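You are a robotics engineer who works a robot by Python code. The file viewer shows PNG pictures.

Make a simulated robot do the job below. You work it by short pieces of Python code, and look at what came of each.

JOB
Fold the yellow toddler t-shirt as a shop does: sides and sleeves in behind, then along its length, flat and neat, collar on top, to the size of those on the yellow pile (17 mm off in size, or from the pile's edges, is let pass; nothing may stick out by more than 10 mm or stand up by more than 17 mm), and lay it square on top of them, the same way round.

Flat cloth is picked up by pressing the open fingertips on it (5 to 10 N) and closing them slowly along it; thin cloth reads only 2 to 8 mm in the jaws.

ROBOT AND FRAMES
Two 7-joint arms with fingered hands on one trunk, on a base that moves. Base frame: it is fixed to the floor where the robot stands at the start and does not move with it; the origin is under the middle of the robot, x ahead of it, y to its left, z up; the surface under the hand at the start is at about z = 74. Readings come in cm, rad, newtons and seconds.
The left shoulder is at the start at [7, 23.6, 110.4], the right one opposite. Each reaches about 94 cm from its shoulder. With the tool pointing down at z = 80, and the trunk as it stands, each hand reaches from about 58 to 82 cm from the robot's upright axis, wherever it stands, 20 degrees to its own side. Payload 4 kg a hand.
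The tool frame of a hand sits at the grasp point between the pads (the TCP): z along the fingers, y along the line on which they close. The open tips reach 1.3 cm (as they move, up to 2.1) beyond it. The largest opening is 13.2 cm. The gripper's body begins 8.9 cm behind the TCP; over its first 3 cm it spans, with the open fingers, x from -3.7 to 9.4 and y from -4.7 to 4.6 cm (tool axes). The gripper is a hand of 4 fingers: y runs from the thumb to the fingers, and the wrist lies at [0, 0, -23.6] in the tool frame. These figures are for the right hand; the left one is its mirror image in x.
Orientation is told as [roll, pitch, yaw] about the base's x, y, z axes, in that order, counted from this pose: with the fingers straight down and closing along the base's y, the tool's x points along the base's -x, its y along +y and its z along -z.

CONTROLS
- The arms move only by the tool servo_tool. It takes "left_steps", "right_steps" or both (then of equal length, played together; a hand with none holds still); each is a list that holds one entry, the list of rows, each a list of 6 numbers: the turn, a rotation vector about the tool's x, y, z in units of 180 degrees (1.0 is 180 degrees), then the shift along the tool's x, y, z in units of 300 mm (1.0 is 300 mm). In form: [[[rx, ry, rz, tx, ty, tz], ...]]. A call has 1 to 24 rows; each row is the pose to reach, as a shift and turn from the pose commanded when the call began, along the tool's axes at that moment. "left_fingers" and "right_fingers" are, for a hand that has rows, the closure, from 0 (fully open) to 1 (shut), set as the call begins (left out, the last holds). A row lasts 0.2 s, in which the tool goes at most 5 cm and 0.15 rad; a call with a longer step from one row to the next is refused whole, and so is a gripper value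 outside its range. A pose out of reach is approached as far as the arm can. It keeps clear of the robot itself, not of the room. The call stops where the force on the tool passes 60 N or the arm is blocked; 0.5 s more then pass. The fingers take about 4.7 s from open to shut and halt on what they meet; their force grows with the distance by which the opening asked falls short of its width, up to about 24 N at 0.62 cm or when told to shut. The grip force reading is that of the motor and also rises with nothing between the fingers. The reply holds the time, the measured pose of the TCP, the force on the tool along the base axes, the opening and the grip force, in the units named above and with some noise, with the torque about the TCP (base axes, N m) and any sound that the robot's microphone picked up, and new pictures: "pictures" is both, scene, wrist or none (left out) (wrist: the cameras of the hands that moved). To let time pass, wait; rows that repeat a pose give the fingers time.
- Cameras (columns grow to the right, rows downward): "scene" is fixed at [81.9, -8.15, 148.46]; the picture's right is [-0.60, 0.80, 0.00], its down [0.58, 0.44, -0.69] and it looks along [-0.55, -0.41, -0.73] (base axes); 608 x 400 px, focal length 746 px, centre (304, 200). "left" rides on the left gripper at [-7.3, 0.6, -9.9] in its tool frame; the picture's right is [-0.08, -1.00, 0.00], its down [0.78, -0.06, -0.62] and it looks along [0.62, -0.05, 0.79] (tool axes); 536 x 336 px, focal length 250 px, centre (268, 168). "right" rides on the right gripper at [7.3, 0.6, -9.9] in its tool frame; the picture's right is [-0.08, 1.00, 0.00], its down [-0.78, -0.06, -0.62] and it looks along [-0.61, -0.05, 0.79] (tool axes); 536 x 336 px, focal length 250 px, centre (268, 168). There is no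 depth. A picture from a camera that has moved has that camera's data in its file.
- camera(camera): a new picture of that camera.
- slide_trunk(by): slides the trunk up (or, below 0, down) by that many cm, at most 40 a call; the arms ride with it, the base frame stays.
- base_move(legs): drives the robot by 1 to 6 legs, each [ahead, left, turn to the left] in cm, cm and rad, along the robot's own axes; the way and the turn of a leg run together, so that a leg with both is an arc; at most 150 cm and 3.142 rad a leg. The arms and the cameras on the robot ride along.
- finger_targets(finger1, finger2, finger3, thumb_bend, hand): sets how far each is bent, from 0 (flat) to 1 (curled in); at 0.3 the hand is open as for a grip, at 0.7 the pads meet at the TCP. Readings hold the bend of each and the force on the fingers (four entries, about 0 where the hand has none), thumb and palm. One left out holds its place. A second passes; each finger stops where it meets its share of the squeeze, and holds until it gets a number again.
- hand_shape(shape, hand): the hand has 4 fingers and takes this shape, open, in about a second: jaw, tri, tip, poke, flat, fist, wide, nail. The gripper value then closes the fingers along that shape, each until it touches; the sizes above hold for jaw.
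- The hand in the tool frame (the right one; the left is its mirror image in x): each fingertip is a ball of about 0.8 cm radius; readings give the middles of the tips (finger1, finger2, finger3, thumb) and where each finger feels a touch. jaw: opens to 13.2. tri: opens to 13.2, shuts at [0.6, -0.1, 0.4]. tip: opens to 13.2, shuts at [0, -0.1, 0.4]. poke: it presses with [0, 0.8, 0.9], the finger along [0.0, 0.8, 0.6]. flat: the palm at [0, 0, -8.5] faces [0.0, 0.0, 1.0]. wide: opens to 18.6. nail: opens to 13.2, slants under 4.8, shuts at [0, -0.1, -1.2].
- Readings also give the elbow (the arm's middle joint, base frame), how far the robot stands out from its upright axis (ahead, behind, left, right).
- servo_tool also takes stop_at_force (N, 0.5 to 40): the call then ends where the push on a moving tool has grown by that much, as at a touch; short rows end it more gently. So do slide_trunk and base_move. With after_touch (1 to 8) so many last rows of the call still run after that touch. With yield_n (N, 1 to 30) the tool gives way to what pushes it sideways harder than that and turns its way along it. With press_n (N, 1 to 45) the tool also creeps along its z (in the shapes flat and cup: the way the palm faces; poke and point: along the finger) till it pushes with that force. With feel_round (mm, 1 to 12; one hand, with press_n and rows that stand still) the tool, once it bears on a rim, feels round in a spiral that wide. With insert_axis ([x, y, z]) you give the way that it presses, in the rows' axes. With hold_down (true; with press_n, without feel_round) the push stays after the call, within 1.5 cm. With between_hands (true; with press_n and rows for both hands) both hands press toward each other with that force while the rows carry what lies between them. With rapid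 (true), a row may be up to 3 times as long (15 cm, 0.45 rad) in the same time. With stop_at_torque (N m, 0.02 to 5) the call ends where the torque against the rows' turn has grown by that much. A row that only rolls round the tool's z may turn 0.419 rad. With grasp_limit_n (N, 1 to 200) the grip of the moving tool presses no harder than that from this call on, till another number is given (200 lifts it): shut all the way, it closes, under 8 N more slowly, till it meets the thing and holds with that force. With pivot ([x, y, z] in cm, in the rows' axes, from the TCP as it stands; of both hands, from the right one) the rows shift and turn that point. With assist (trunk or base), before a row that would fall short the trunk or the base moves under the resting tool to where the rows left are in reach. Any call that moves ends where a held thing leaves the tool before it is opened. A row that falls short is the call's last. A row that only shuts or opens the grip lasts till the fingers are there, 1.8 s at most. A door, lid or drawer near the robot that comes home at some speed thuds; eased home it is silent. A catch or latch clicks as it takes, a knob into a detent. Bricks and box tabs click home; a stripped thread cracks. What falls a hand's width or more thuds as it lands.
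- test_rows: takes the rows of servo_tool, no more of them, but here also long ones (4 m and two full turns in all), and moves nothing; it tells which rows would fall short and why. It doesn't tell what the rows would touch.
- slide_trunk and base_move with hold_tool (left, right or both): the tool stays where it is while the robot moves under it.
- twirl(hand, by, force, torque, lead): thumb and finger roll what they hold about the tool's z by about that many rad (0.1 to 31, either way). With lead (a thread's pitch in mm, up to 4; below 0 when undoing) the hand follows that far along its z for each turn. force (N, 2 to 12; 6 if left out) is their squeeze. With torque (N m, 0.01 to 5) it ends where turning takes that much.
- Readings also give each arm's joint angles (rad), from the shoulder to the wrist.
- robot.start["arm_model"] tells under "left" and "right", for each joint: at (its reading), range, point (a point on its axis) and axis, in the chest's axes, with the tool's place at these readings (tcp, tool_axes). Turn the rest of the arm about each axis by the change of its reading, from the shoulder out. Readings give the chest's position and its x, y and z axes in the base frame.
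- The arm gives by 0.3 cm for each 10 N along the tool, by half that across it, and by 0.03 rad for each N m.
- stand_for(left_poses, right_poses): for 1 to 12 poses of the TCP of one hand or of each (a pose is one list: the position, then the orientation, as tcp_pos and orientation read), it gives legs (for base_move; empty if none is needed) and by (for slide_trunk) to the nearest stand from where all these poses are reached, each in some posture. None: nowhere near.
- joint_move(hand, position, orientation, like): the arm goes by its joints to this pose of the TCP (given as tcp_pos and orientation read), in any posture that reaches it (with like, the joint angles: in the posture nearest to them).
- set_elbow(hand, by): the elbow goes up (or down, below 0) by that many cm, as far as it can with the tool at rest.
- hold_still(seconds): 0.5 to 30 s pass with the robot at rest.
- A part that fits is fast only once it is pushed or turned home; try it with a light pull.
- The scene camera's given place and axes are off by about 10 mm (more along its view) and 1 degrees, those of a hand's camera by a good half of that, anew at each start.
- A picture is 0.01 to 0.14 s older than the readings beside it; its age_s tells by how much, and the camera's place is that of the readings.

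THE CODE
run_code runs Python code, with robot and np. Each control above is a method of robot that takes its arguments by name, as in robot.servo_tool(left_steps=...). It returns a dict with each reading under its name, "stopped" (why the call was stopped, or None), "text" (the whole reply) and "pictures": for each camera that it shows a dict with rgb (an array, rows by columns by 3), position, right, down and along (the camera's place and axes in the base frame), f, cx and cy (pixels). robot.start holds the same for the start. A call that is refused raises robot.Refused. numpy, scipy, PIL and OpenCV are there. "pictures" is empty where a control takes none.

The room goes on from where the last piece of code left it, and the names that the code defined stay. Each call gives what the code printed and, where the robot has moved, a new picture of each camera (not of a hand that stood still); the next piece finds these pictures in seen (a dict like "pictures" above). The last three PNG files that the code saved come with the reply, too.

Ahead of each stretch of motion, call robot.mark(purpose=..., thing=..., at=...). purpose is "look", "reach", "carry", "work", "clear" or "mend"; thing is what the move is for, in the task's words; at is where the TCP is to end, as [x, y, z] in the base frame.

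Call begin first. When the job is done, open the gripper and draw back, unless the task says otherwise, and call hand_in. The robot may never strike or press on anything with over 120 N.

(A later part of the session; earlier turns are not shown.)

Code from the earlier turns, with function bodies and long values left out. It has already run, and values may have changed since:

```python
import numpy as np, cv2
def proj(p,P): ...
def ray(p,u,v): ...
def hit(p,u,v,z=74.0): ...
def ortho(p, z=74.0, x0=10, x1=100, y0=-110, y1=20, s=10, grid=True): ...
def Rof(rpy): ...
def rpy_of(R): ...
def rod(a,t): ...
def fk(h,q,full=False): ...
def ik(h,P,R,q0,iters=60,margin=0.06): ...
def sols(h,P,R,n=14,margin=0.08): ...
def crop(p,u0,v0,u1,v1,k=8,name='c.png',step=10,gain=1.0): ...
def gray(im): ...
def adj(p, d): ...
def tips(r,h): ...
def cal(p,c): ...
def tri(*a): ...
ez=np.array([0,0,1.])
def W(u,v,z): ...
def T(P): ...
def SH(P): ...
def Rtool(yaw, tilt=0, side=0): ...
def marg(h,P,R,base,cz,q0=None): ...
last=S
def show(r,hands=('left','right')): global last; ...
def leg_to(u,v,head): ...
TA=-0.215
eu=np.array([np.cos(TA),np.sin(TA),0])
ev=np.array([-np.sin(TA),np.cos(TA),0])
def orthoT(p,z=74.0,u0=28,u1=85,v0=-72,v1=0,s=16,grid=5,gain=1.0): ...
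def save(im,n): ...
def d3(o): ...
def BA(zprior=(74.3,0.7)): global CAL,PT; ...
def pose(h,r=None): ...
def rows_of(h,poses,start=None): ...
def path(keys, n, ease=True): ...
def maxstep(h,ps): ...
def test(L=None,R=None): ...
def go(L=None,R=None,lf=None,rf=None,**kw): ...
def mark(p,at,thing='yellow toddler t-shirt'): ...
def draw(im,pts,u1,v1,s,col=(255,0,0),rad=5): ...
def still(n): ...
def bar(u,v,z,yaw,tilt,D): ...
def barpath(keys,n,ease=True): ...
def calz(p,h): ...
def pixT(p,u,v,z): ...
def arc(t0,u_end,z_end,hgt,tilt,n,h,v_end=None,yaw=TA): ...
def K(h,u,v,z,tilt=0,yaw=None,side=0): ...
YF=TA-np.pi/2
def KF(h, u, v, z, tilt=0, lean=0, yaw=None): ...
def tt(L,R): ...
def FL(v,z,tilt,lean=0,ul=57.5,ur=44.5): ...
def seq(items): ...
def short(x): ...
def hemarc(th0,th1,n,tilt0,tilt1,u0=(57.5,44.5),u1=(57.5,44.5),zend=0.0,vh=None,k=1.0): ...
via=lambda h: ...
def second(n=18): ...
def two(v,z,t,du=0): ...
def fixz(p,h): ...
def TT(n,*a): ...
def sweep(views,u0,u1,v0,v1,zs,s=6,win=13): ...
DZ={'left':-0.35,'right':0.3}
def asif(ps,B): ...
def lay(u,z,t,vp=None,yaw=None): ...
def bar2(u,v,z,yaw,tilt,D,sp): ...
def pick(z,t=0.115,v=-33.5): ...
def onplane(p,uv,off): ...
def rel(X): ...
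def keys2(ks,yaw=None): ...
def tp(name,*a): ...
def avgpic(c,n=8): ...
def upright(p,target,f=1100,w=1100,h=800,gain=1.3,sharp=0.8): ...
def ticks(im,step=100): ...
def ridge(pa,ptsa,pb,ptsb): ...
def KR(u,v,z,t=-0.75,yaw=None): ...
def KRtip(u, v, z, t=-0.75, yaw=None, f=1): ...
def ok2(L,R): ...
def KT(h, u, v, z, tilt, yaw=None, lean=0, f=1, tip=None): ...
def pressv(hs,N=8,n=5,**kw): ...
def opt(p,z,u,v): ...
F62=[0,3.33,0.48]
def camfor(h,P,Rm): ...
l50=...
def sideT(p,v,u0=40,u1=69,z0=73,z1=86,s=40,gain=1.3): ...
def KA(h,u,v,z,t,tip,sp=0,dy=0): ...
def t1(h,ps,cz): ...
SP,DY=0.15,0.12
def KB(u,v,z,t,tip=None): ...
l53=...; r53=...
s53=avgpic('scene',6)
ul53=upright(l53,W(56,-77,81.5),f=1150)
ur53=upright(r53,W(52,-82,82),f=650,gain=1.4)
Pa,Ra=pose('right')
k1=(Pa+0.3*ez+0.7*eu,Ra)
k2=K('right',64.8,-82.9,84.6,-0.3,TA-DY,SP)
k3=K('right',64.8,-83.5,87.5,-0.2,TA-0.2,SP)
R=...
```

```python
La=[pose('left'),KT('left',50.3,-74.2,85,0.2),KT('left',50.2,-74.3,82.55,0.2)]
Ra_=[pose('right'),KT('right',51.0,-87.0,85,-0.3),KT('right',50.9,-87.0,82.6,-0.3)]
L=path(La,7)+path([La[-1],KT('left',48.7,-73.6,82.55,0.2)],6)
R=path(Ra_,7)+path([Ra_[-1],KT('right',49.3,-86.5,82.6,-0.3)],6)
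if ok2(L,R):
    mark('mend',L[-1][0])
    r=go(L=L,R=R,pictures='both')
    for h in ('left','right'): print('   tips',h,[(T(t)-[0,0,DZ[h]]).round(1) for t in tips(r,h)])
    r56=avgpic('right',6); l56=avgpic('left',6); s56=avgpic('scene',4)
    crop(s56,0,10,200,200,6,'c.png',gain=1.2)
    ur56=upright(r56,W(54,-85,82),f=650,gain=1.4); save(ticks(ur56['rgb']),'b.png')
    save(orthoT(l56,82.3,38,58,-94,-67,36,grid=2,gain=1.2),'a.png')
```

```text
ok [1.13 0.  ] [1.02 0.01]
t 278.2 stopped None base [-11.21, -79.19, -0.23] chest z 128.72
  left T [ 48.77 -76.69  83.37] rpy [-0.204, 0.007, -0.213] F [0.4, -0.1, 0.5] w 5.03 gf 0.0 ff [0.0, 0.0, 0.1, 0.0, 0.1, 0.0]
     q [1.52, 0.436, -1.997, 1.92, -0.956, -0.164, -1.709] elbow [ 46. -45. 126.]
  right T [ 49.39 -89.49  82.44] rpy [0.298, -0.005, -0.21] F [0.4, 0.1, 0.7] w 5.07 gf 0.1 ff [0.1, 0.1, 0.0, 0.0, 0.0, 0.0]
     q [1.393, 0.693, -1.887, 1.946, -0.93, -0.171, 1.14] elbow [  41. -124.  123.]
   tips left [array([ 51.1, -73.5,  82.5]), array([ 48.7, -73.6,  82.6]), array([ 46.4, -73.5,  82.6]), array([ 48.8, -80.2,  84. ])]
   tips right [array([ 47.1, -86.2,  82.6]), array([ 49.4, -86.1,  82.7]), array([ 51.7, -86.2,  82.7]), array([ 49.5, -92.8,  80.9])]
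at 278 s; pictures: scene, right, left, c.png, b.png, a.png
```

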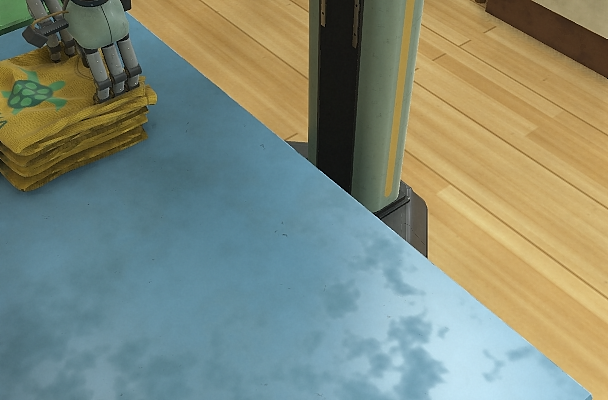

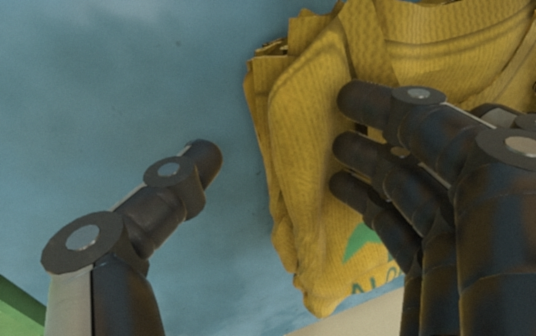

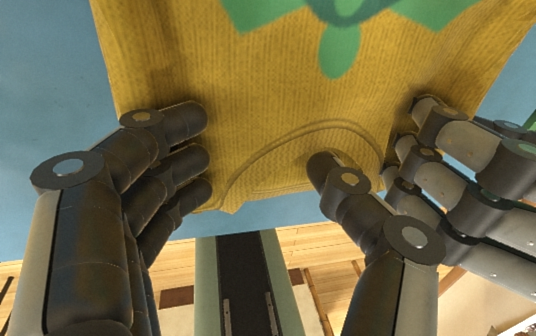

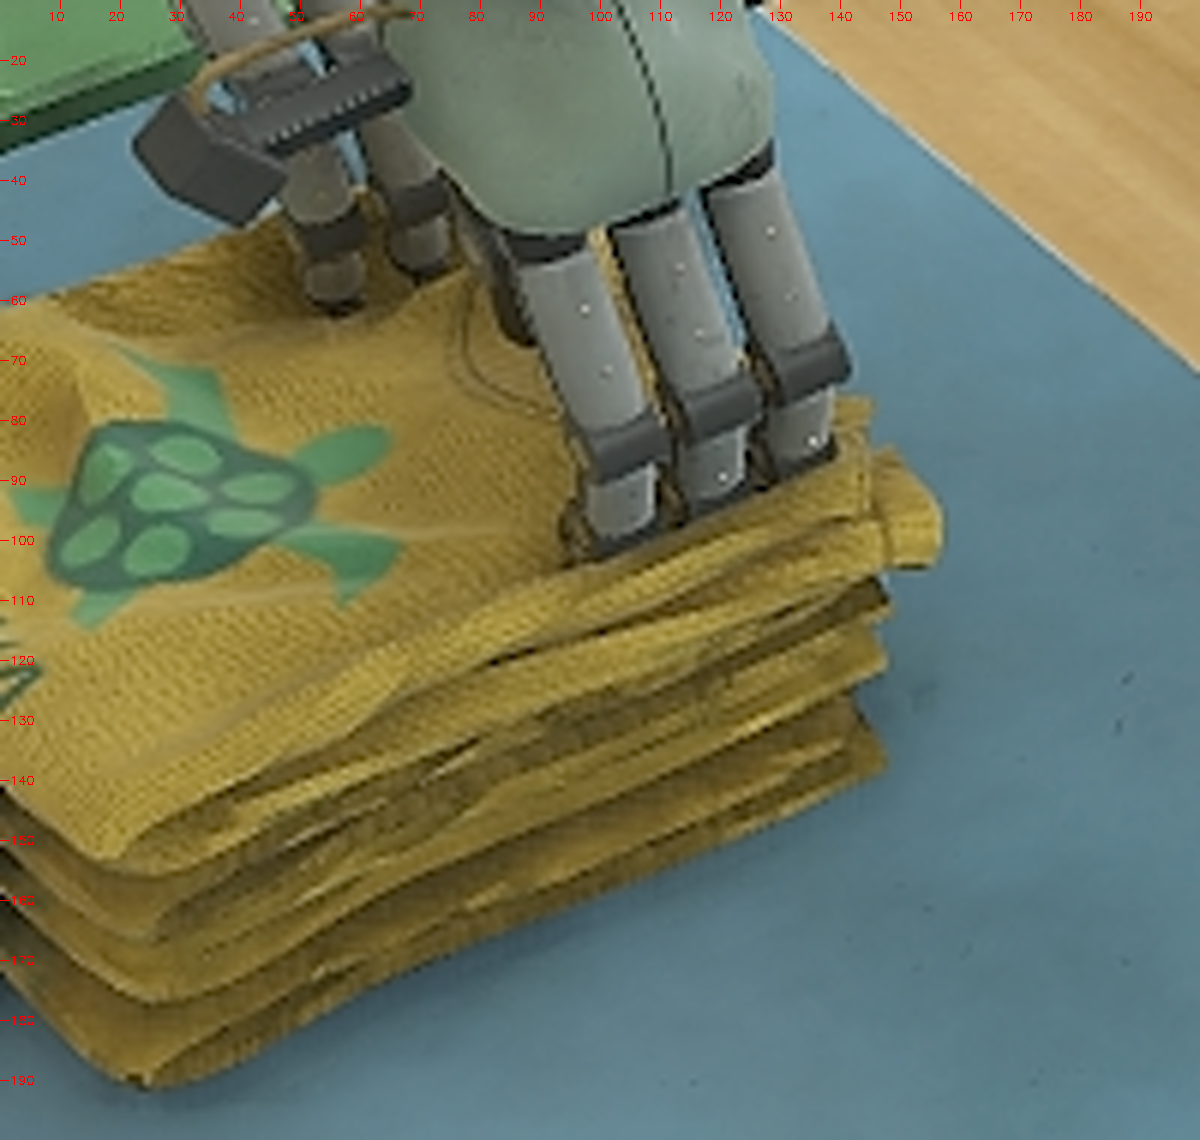

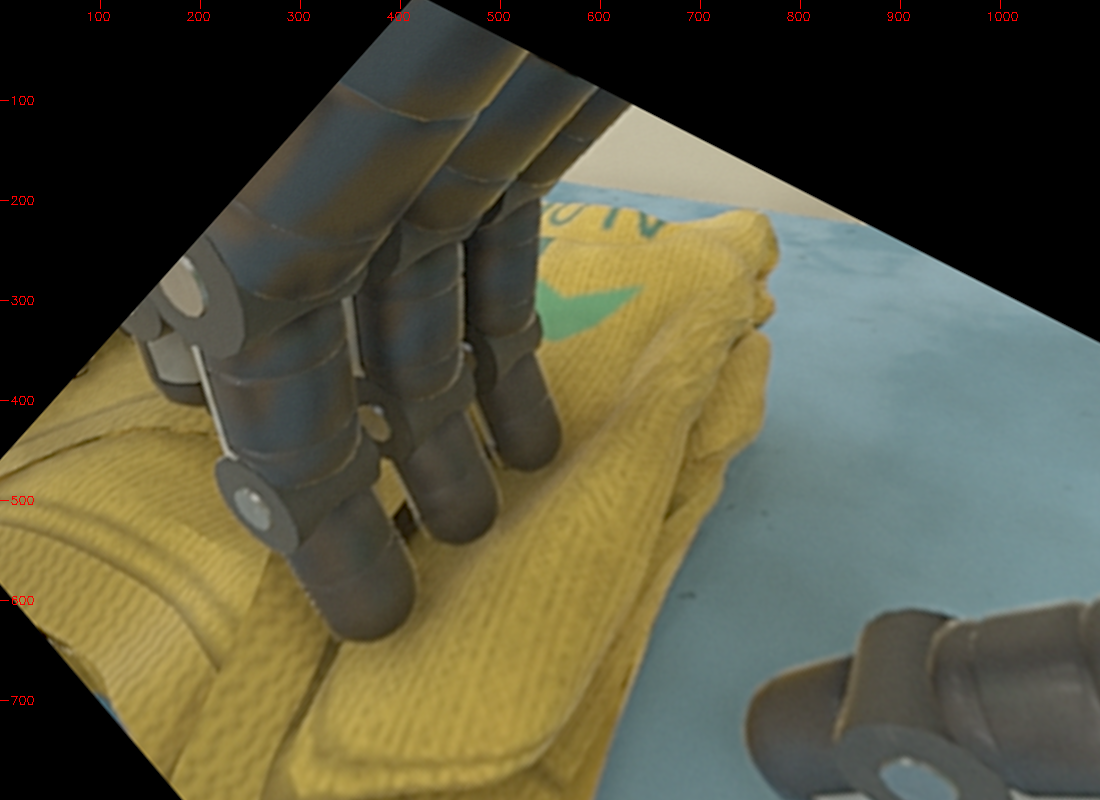

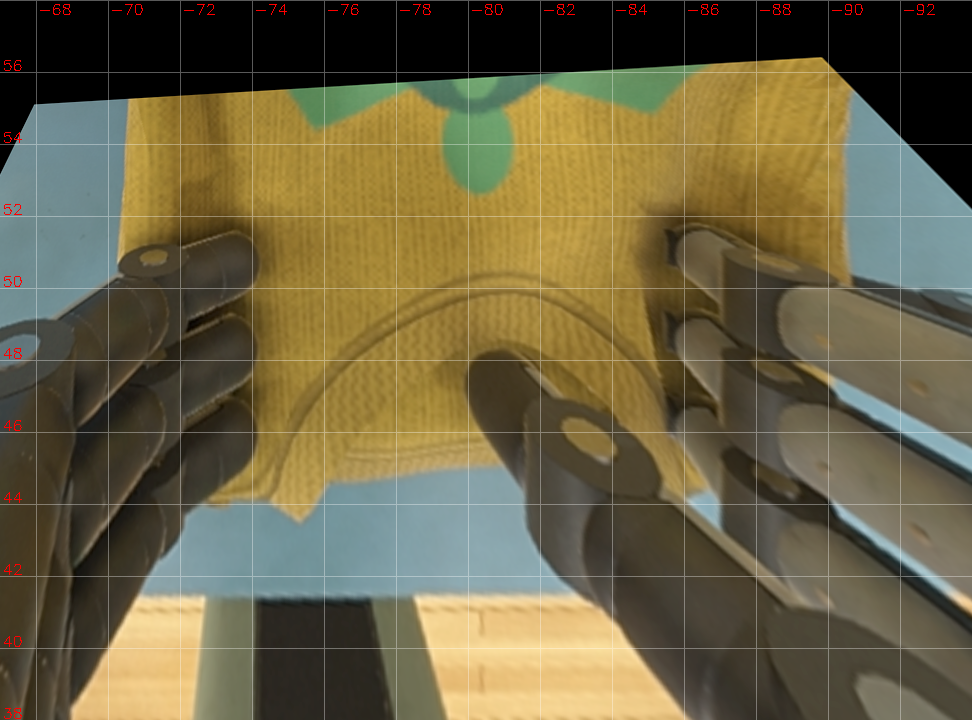

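```python
Rp=[pose('right'),KT('right',49.6,-86.2,85.2,-0.3),KT('right',55.5,-84.5,87.6,-0.2),KT('right',61.8,-79.6,86.2,-0.05),KT('right',62.6,-79.2,84.2,-0.03),KT('right',62.7,-79.2,82.45,-0.03)]
R=path(Rp,14)+path([Rp[-1],KT('right',63.75,-79.2,82.35,-0.03)],5)
if ok2(None,R):
    mark('mend',R[-1][0])
    r=go(R=R,pictures='both')
    print('   tips',[(T(t)-[0,0,0.3]).round(1) for t in tips(r,'right')])
    r57=avgpic('right',6); s57=avgpic('scene',4)
    crop(s57,0,10,200,200,6,'c.png',gain=1.2)
    ur57=upright(r57,W(62,-82,82),f=650,gain=1.4); save(ticks(ur57['rgb']),'b.png')
```

```text
ok [0 0] [2.03 0.03]
t 282.3 stopped None base [-11.21, -79.19, -0.23] chest z 128.55
  right T [ 63.84 -82.56  83.11] rpy [0.023, 0.004, -0.218] F [-1.3, 1.0, 3.7] w 4.88 gf 0.1 ff [0.0, 0.0, 0.0, 0.0, 0.0, 0.0]
     q [1.489, 0.101, -1.925, 1.171, -1.183, 0.073, 1.087] elbow [  47. -104.  125.]
   tips [array([ 61.6, -79.2,  82.4]), array([ 63.8, -79.1,  82.4]), array([ 66.2, -79.2,  82.4]), array([ 63.8, -86.1,  82.3])]
at 283 s; pictures: scene, right, c.png, b.png
```

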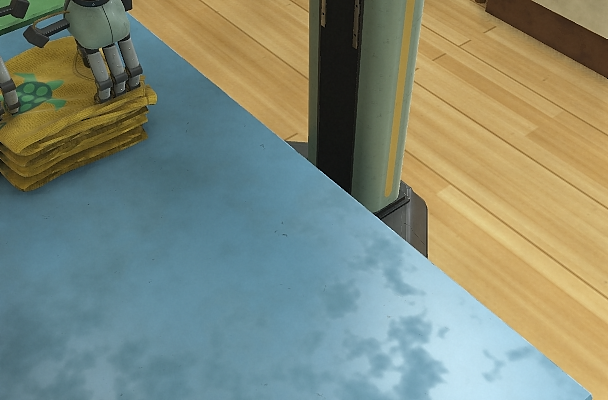

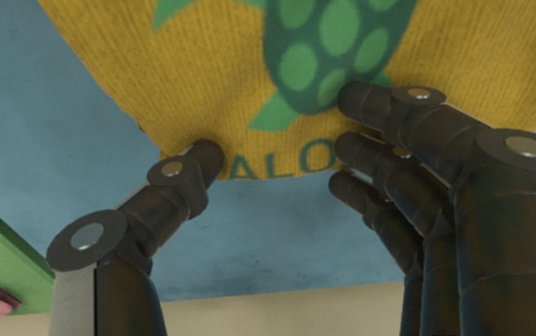

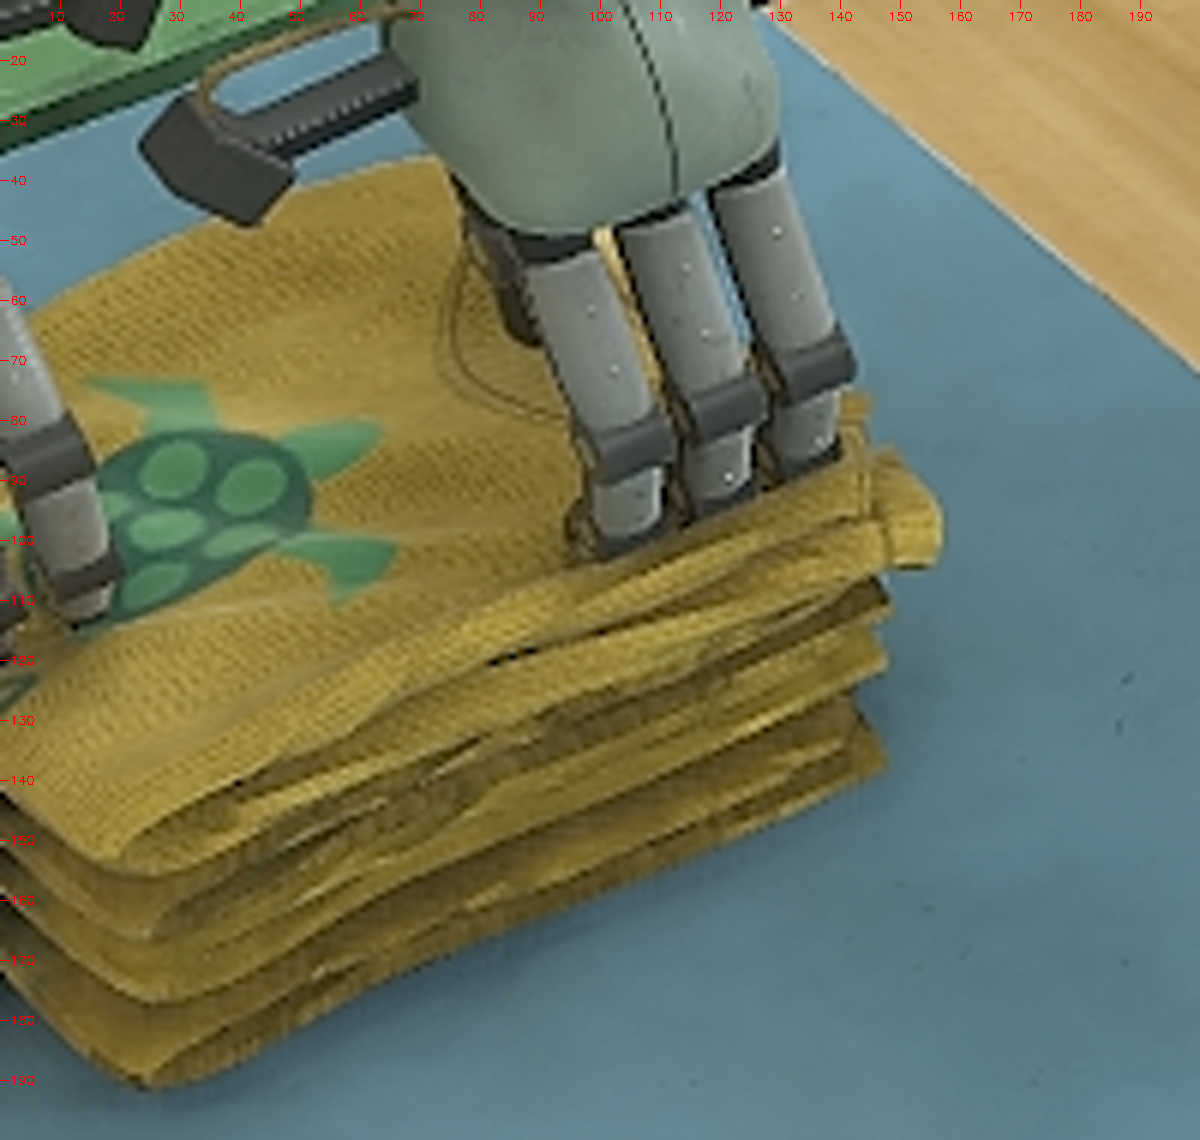

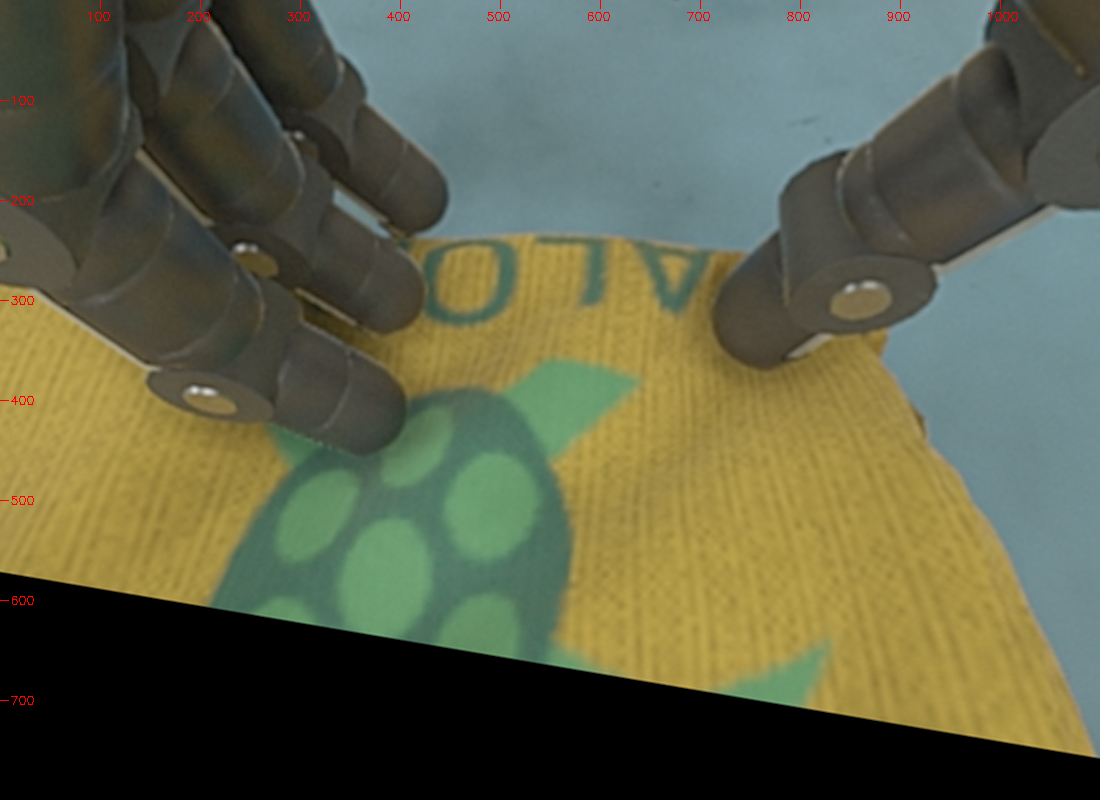

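```python
TH30=[-0.03,-5.6,0.35]
def KP(u,v,z,t=-1.05,yaw=YF-1.2,tip=TH30):
    P,Rm=K('right',u,v,z,t,yaw); return P-Rm@np.array(tip),Rm
for yaw,t in ((YF-1.2,-1.05),(YF-1.0,-1.05),(YF-0.8,-1.05),(YF-1.0,-0.9)):
    ps=[KT('right',63.8,-79.2,86,-0.03),K('right',52,-86,90,-0.45,YF-0.4),KP(37.5,-82,81,t,yaw),KP(39.5,-80.5,79.3,t,yaw),KP(45,-80.3,79.3,t,yaw)]
    print(round(yaw-YF,2),t,t1('right',ps,last['chest position'][2]))
```

```text
-1.2 -1.05 ok
-1.0 -1.05 ok
-0.8 -1.05 ok
-1.0 -0.9 ok
at 285 s; pictures: scene
```

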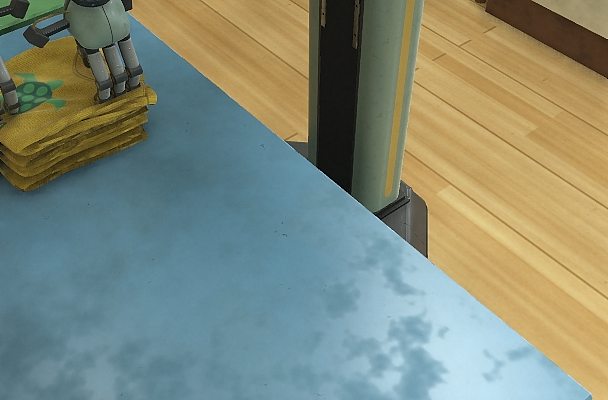

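```python
Rp=[pose('right'),KT('right',63.8,-79.4,85.3,-0.03),K('right',56,-86,90,-0.3,YF-0.25),KP(42,-86,87,-0.75,YF-0.8),KP(37.8,-82.5,82,-1.0,YF-1.15),KP(39.0,-80.6,79.4,-1.05)]
R=path(Rp,24)
Lp=[pose('left'),KT('left',48.7,-73.4,85.3,0.2),KF('left',53,-66,90,0.5,-0.03),KF('left',60,-59,87.5,0.85,-0.08),KF('left',62,-57,84,1.0,-0.1)]
L=path(Lp,18); L+=[L[-1]]*6
if ok2(L,R):
    mark('mend',KP(44.5,-80.3,79.3)[0],thing='top shirt of the yellow pile')
    r=go(L=L,R=R,lf=0.15,rf=0.3,pictures='both')
    print('   tips',[(T(t)-[0,0,0.3]).round(1) for t in tips(r,'right')])
    r58=avgpic('right',8); l58=avgpic('left',8); s58=avgpic('scene',4)
    crop(s58,0,10,200,200,6,'c.png',gain=1.2)
    ur58=upright(r58,W(46,-81,80),f=650,gain=1.4); save(ticks(ur58['rgb']),'b.png')
    save(np.vstack([sideT(l,-70.7,z0=74,s=36) for l in (l50,l58)]+[sideT(l58,-87.8,z0=80,s=36)]),'a.png')
```

```text
ok [2.4  0.07] [2.28 0.09]
t 292.0 stopped None base [-11.21, -79.19, -0.23] chest z 128.72
  left T [ 62.15 -57.12  83.72] rpy [-0.996, 0.099, -0.218] F [-0.1, 0.1, 0.2] w 11.23 gf 0.1 ff [0.0, 0.1, 0.0, 0.0, 0.0, 0.0]
     q [1.265, 0.853, -1.946, 1.14, -0.485, 0.988, -2.48] elbow [ 37. -32. 120.]
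  right T [ 41.28 -79.79  84.5 ] rpy [1.052, 0.004, -1.415] F [0.2, 0.2, 0.4] w 8.97 gf 0.1 ff [0.1, 0.0, 0.0, 0.0, 0.1, 0.0]
     q [0.054, 0.527, -1.578, 2.159, 1.216, -0.585, -0.042] elbow [  14. -118.   97.]
   tips [array([ 43.3, -76.5,  88.6]), array([ 44.2, -78.6,  88.6]), array([ 45.1, -80.7,  88.5]), array([ 39. , -80.7,  79.2])]
at 292 s; pictures: scene, right, left, c.png, b.png, a.png
```

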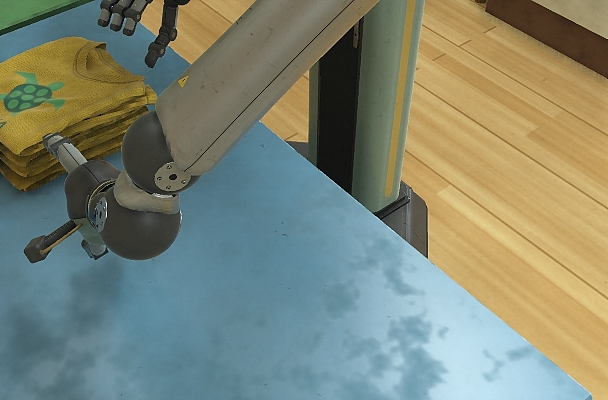

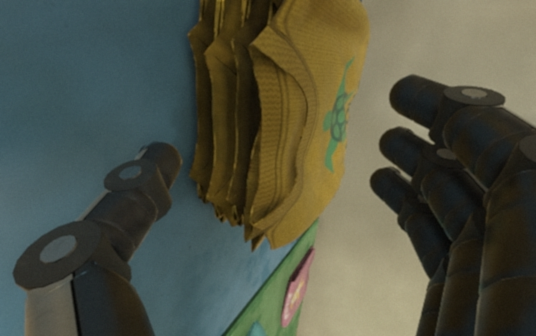

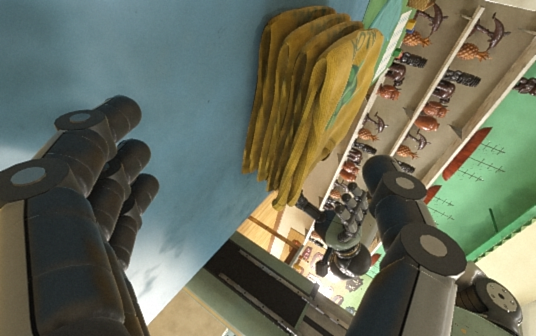

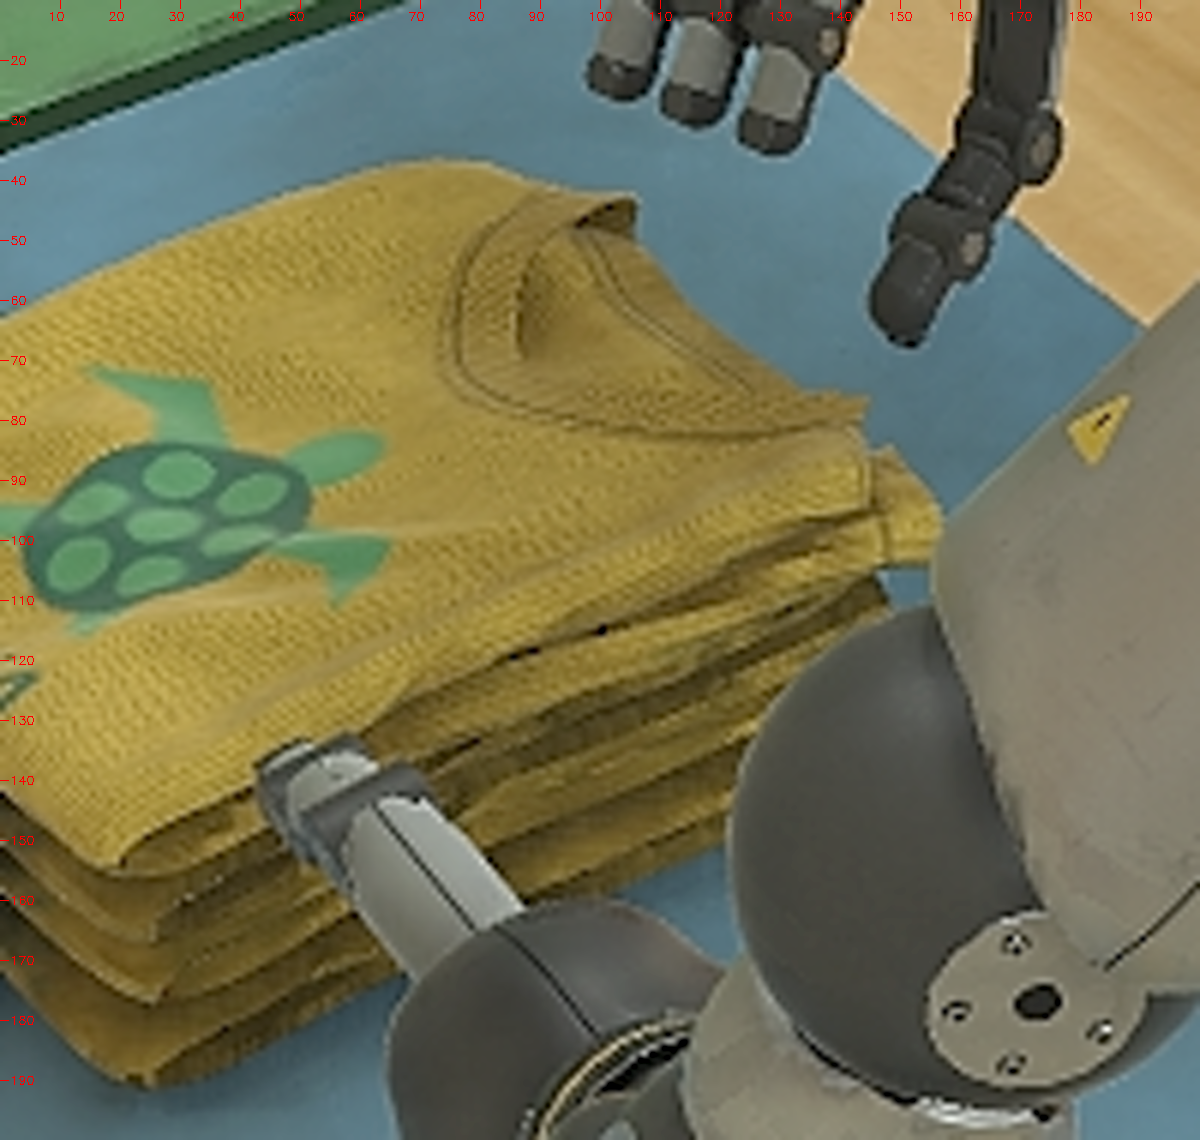

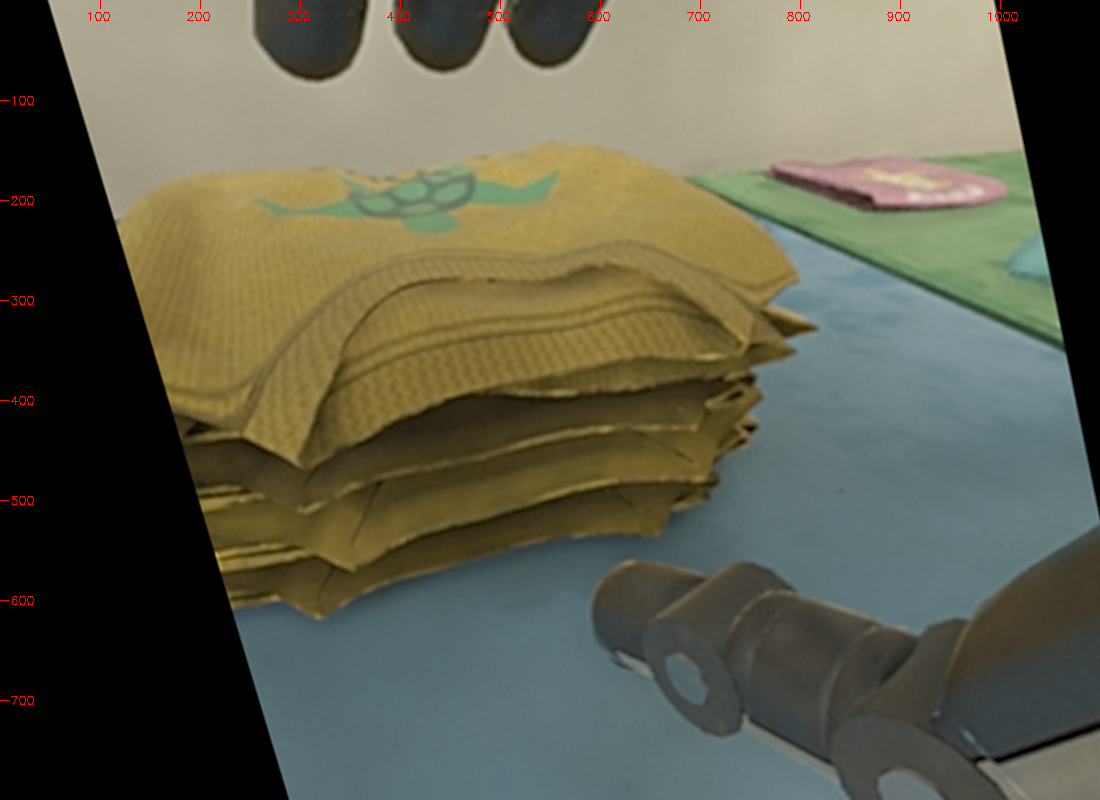

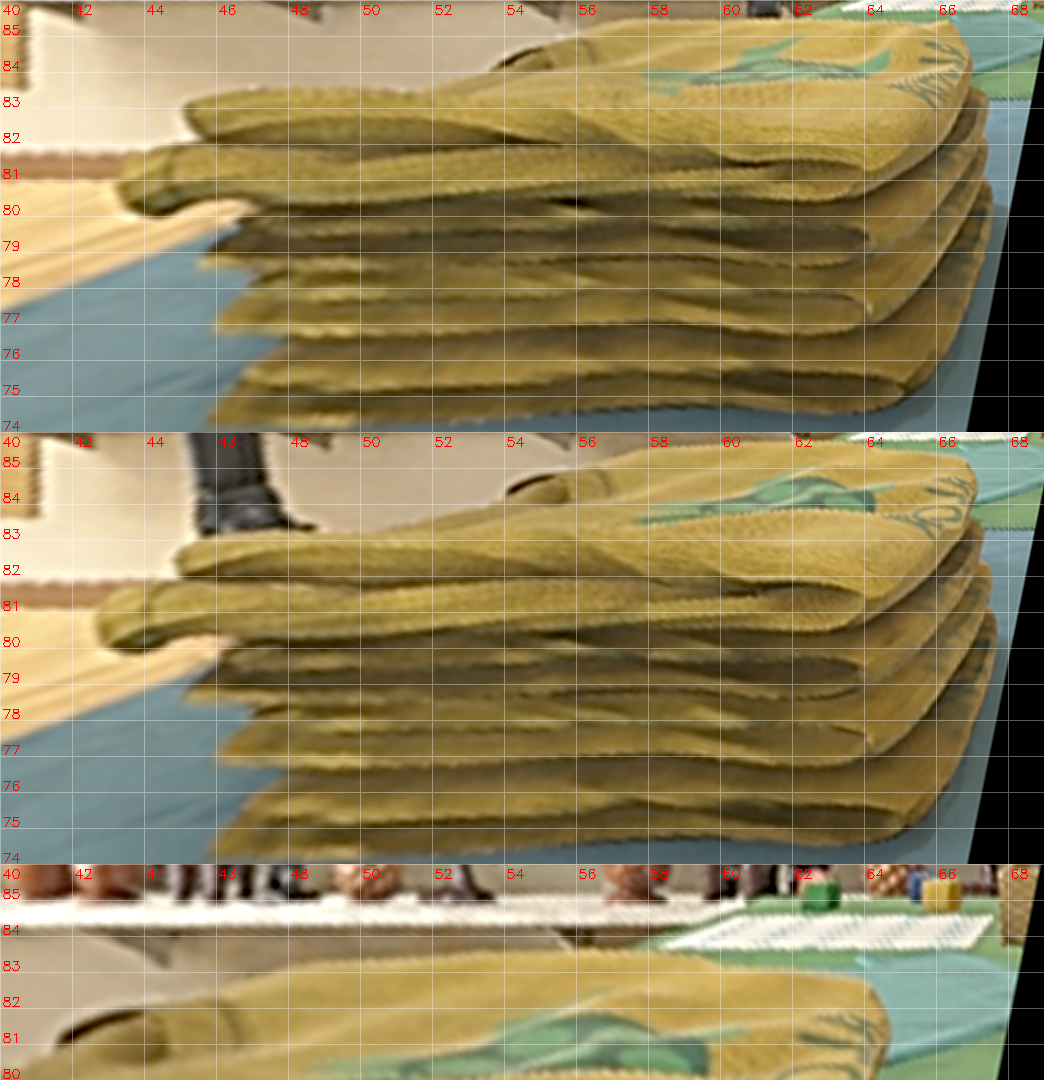

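```python
TH=last['right_fingertips'][3]
R=path([pose('right'),KP(43.3,-80.4,79.15,tip=TH)],9)
if ok2(None,R):
    r=go(R=R,stop_at_force=5,pictures='both')
    print('   tips',[(T(t)-[0,0,0.3]).round(1) for t in tips(r,'right')])
    r59=avgpic('right',4); l59=avgpic('left',6)
    ur59=upright(r59,W(46,-81,80),f=650,gain=1.4); save(ticks(ur59['rgb']),'b.png')
    save(np.vstack([sideT(l,-70.7,z0=74,s=36) for l in (l58,l59)]),'a.png')
```

```text
ok [0 0] [0.57 0.  ]
t 294.2 stopped None base [-11.21, -79.19, -0.23] chest z 128.72
  right T [ 45.53 -79.54  84.55] rpy [1.051, 0.002, -1.415] F [-0.4, 0.2, 0.6] w 8.97 gf 0.0 ff [0.0, 0.0, 0.1, 0.0, 0.7, 0.0]
     q [0.129, 0.524, -1.513, 2.119, 1.112, -0.675, 0.049] elbow [  17. -118.   97.]
   tips [array([ 47.6, -76.2,  88.7]), array([ 48.5, -78.3,  88.6]), array([ 49.3, -80.4,  88.6]), array([ 43.3, -80.4,  79.2])]
at 294 s; pictures: scene, right, b.png, a.png
```

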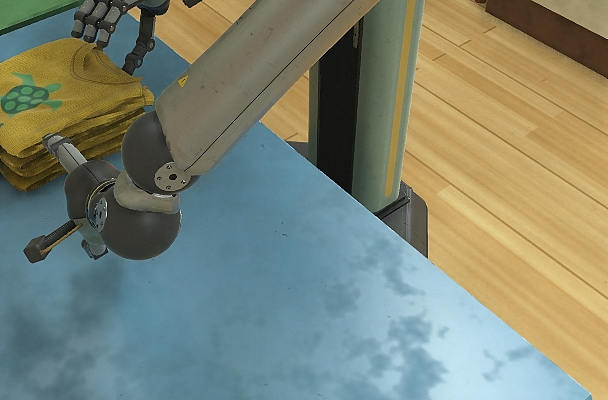

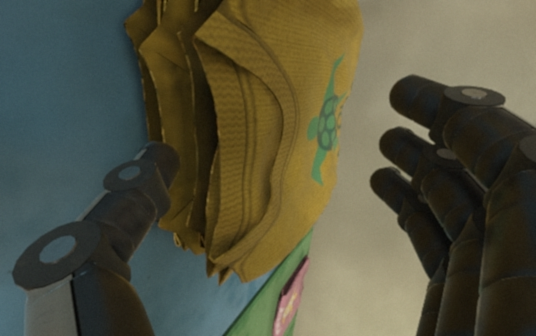

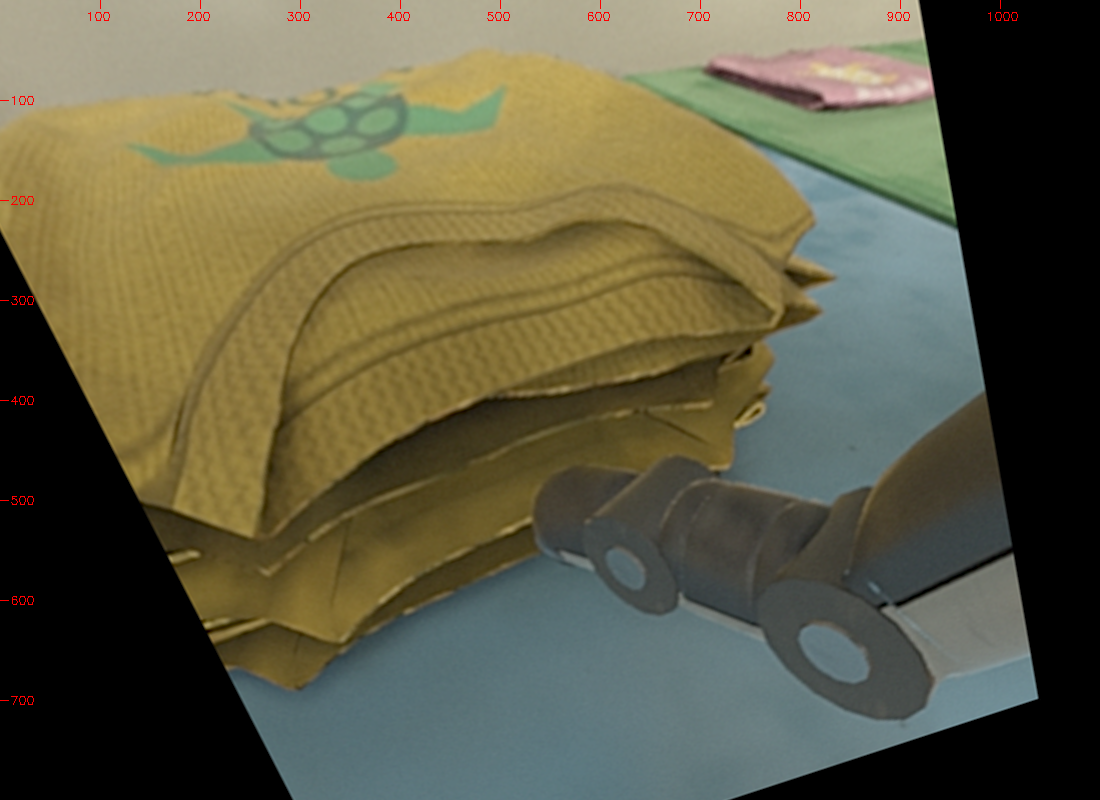

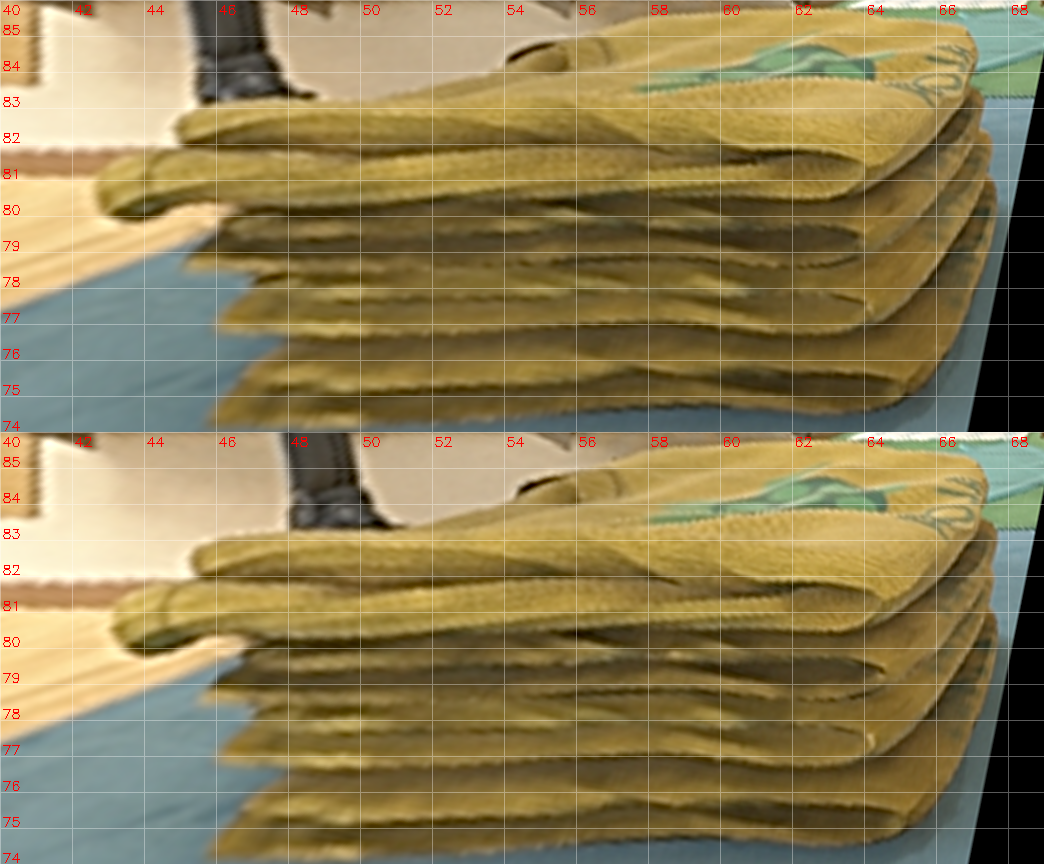

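```python
Pa,Ra=pose('right')
R=path([(Pa,Ra),(Pa+0.4*eu,Ra)],3)+[(Pa+0.4*eu,Ra)]+path([(Pa+0.4*eu,Ra),(Pa-2.5*eu-0.3*ev,Ra),(Pa-4.2*eu-2.5*ev+1.5*ez,Ra)],7)
if ok2(None,R):
    r=go(R=R,pictures='both')
    r60=avgpic('right',8); l60=avgpic('left',8); s60=avgpic('scene',4)
    ur60=upright(r60,W(48,-81,80.5),f=800,gain=1.4); save(ticks(ur60['rgb']),'b.png')
    save(np.vstack([sideT(l60,-70.7,z0=74,s=38),sideT(l60,-87.8,z0=80,s=38),sideT(l60,-80,z0=80,s=38)]),'a.png')
    crop(s60,0,10,200,200,6,'c.png',gain=1.2)
```

```text
ok [0 0] [0.99 0.  ]
t 297.0 stopped None base [-11.21, -79.19, -0.23] chest z 128.68
  right T [ 41.32 -81.96  86.05] rpy [1.052, 0.004, -1.415] F [-0.1, 0.2, 0.1] w 9.28 gf 0.0 ff [0.0, 0.0, 0.0, 0.1, 0.0, 0.0]
     q [0.049, 0.595, -1.569, 2.243, 1.218, -0.592, -0.059] elbow [  14. -120.   98.]
at 297 s; pictures: scene, right, b.png, a.png, c.png
```

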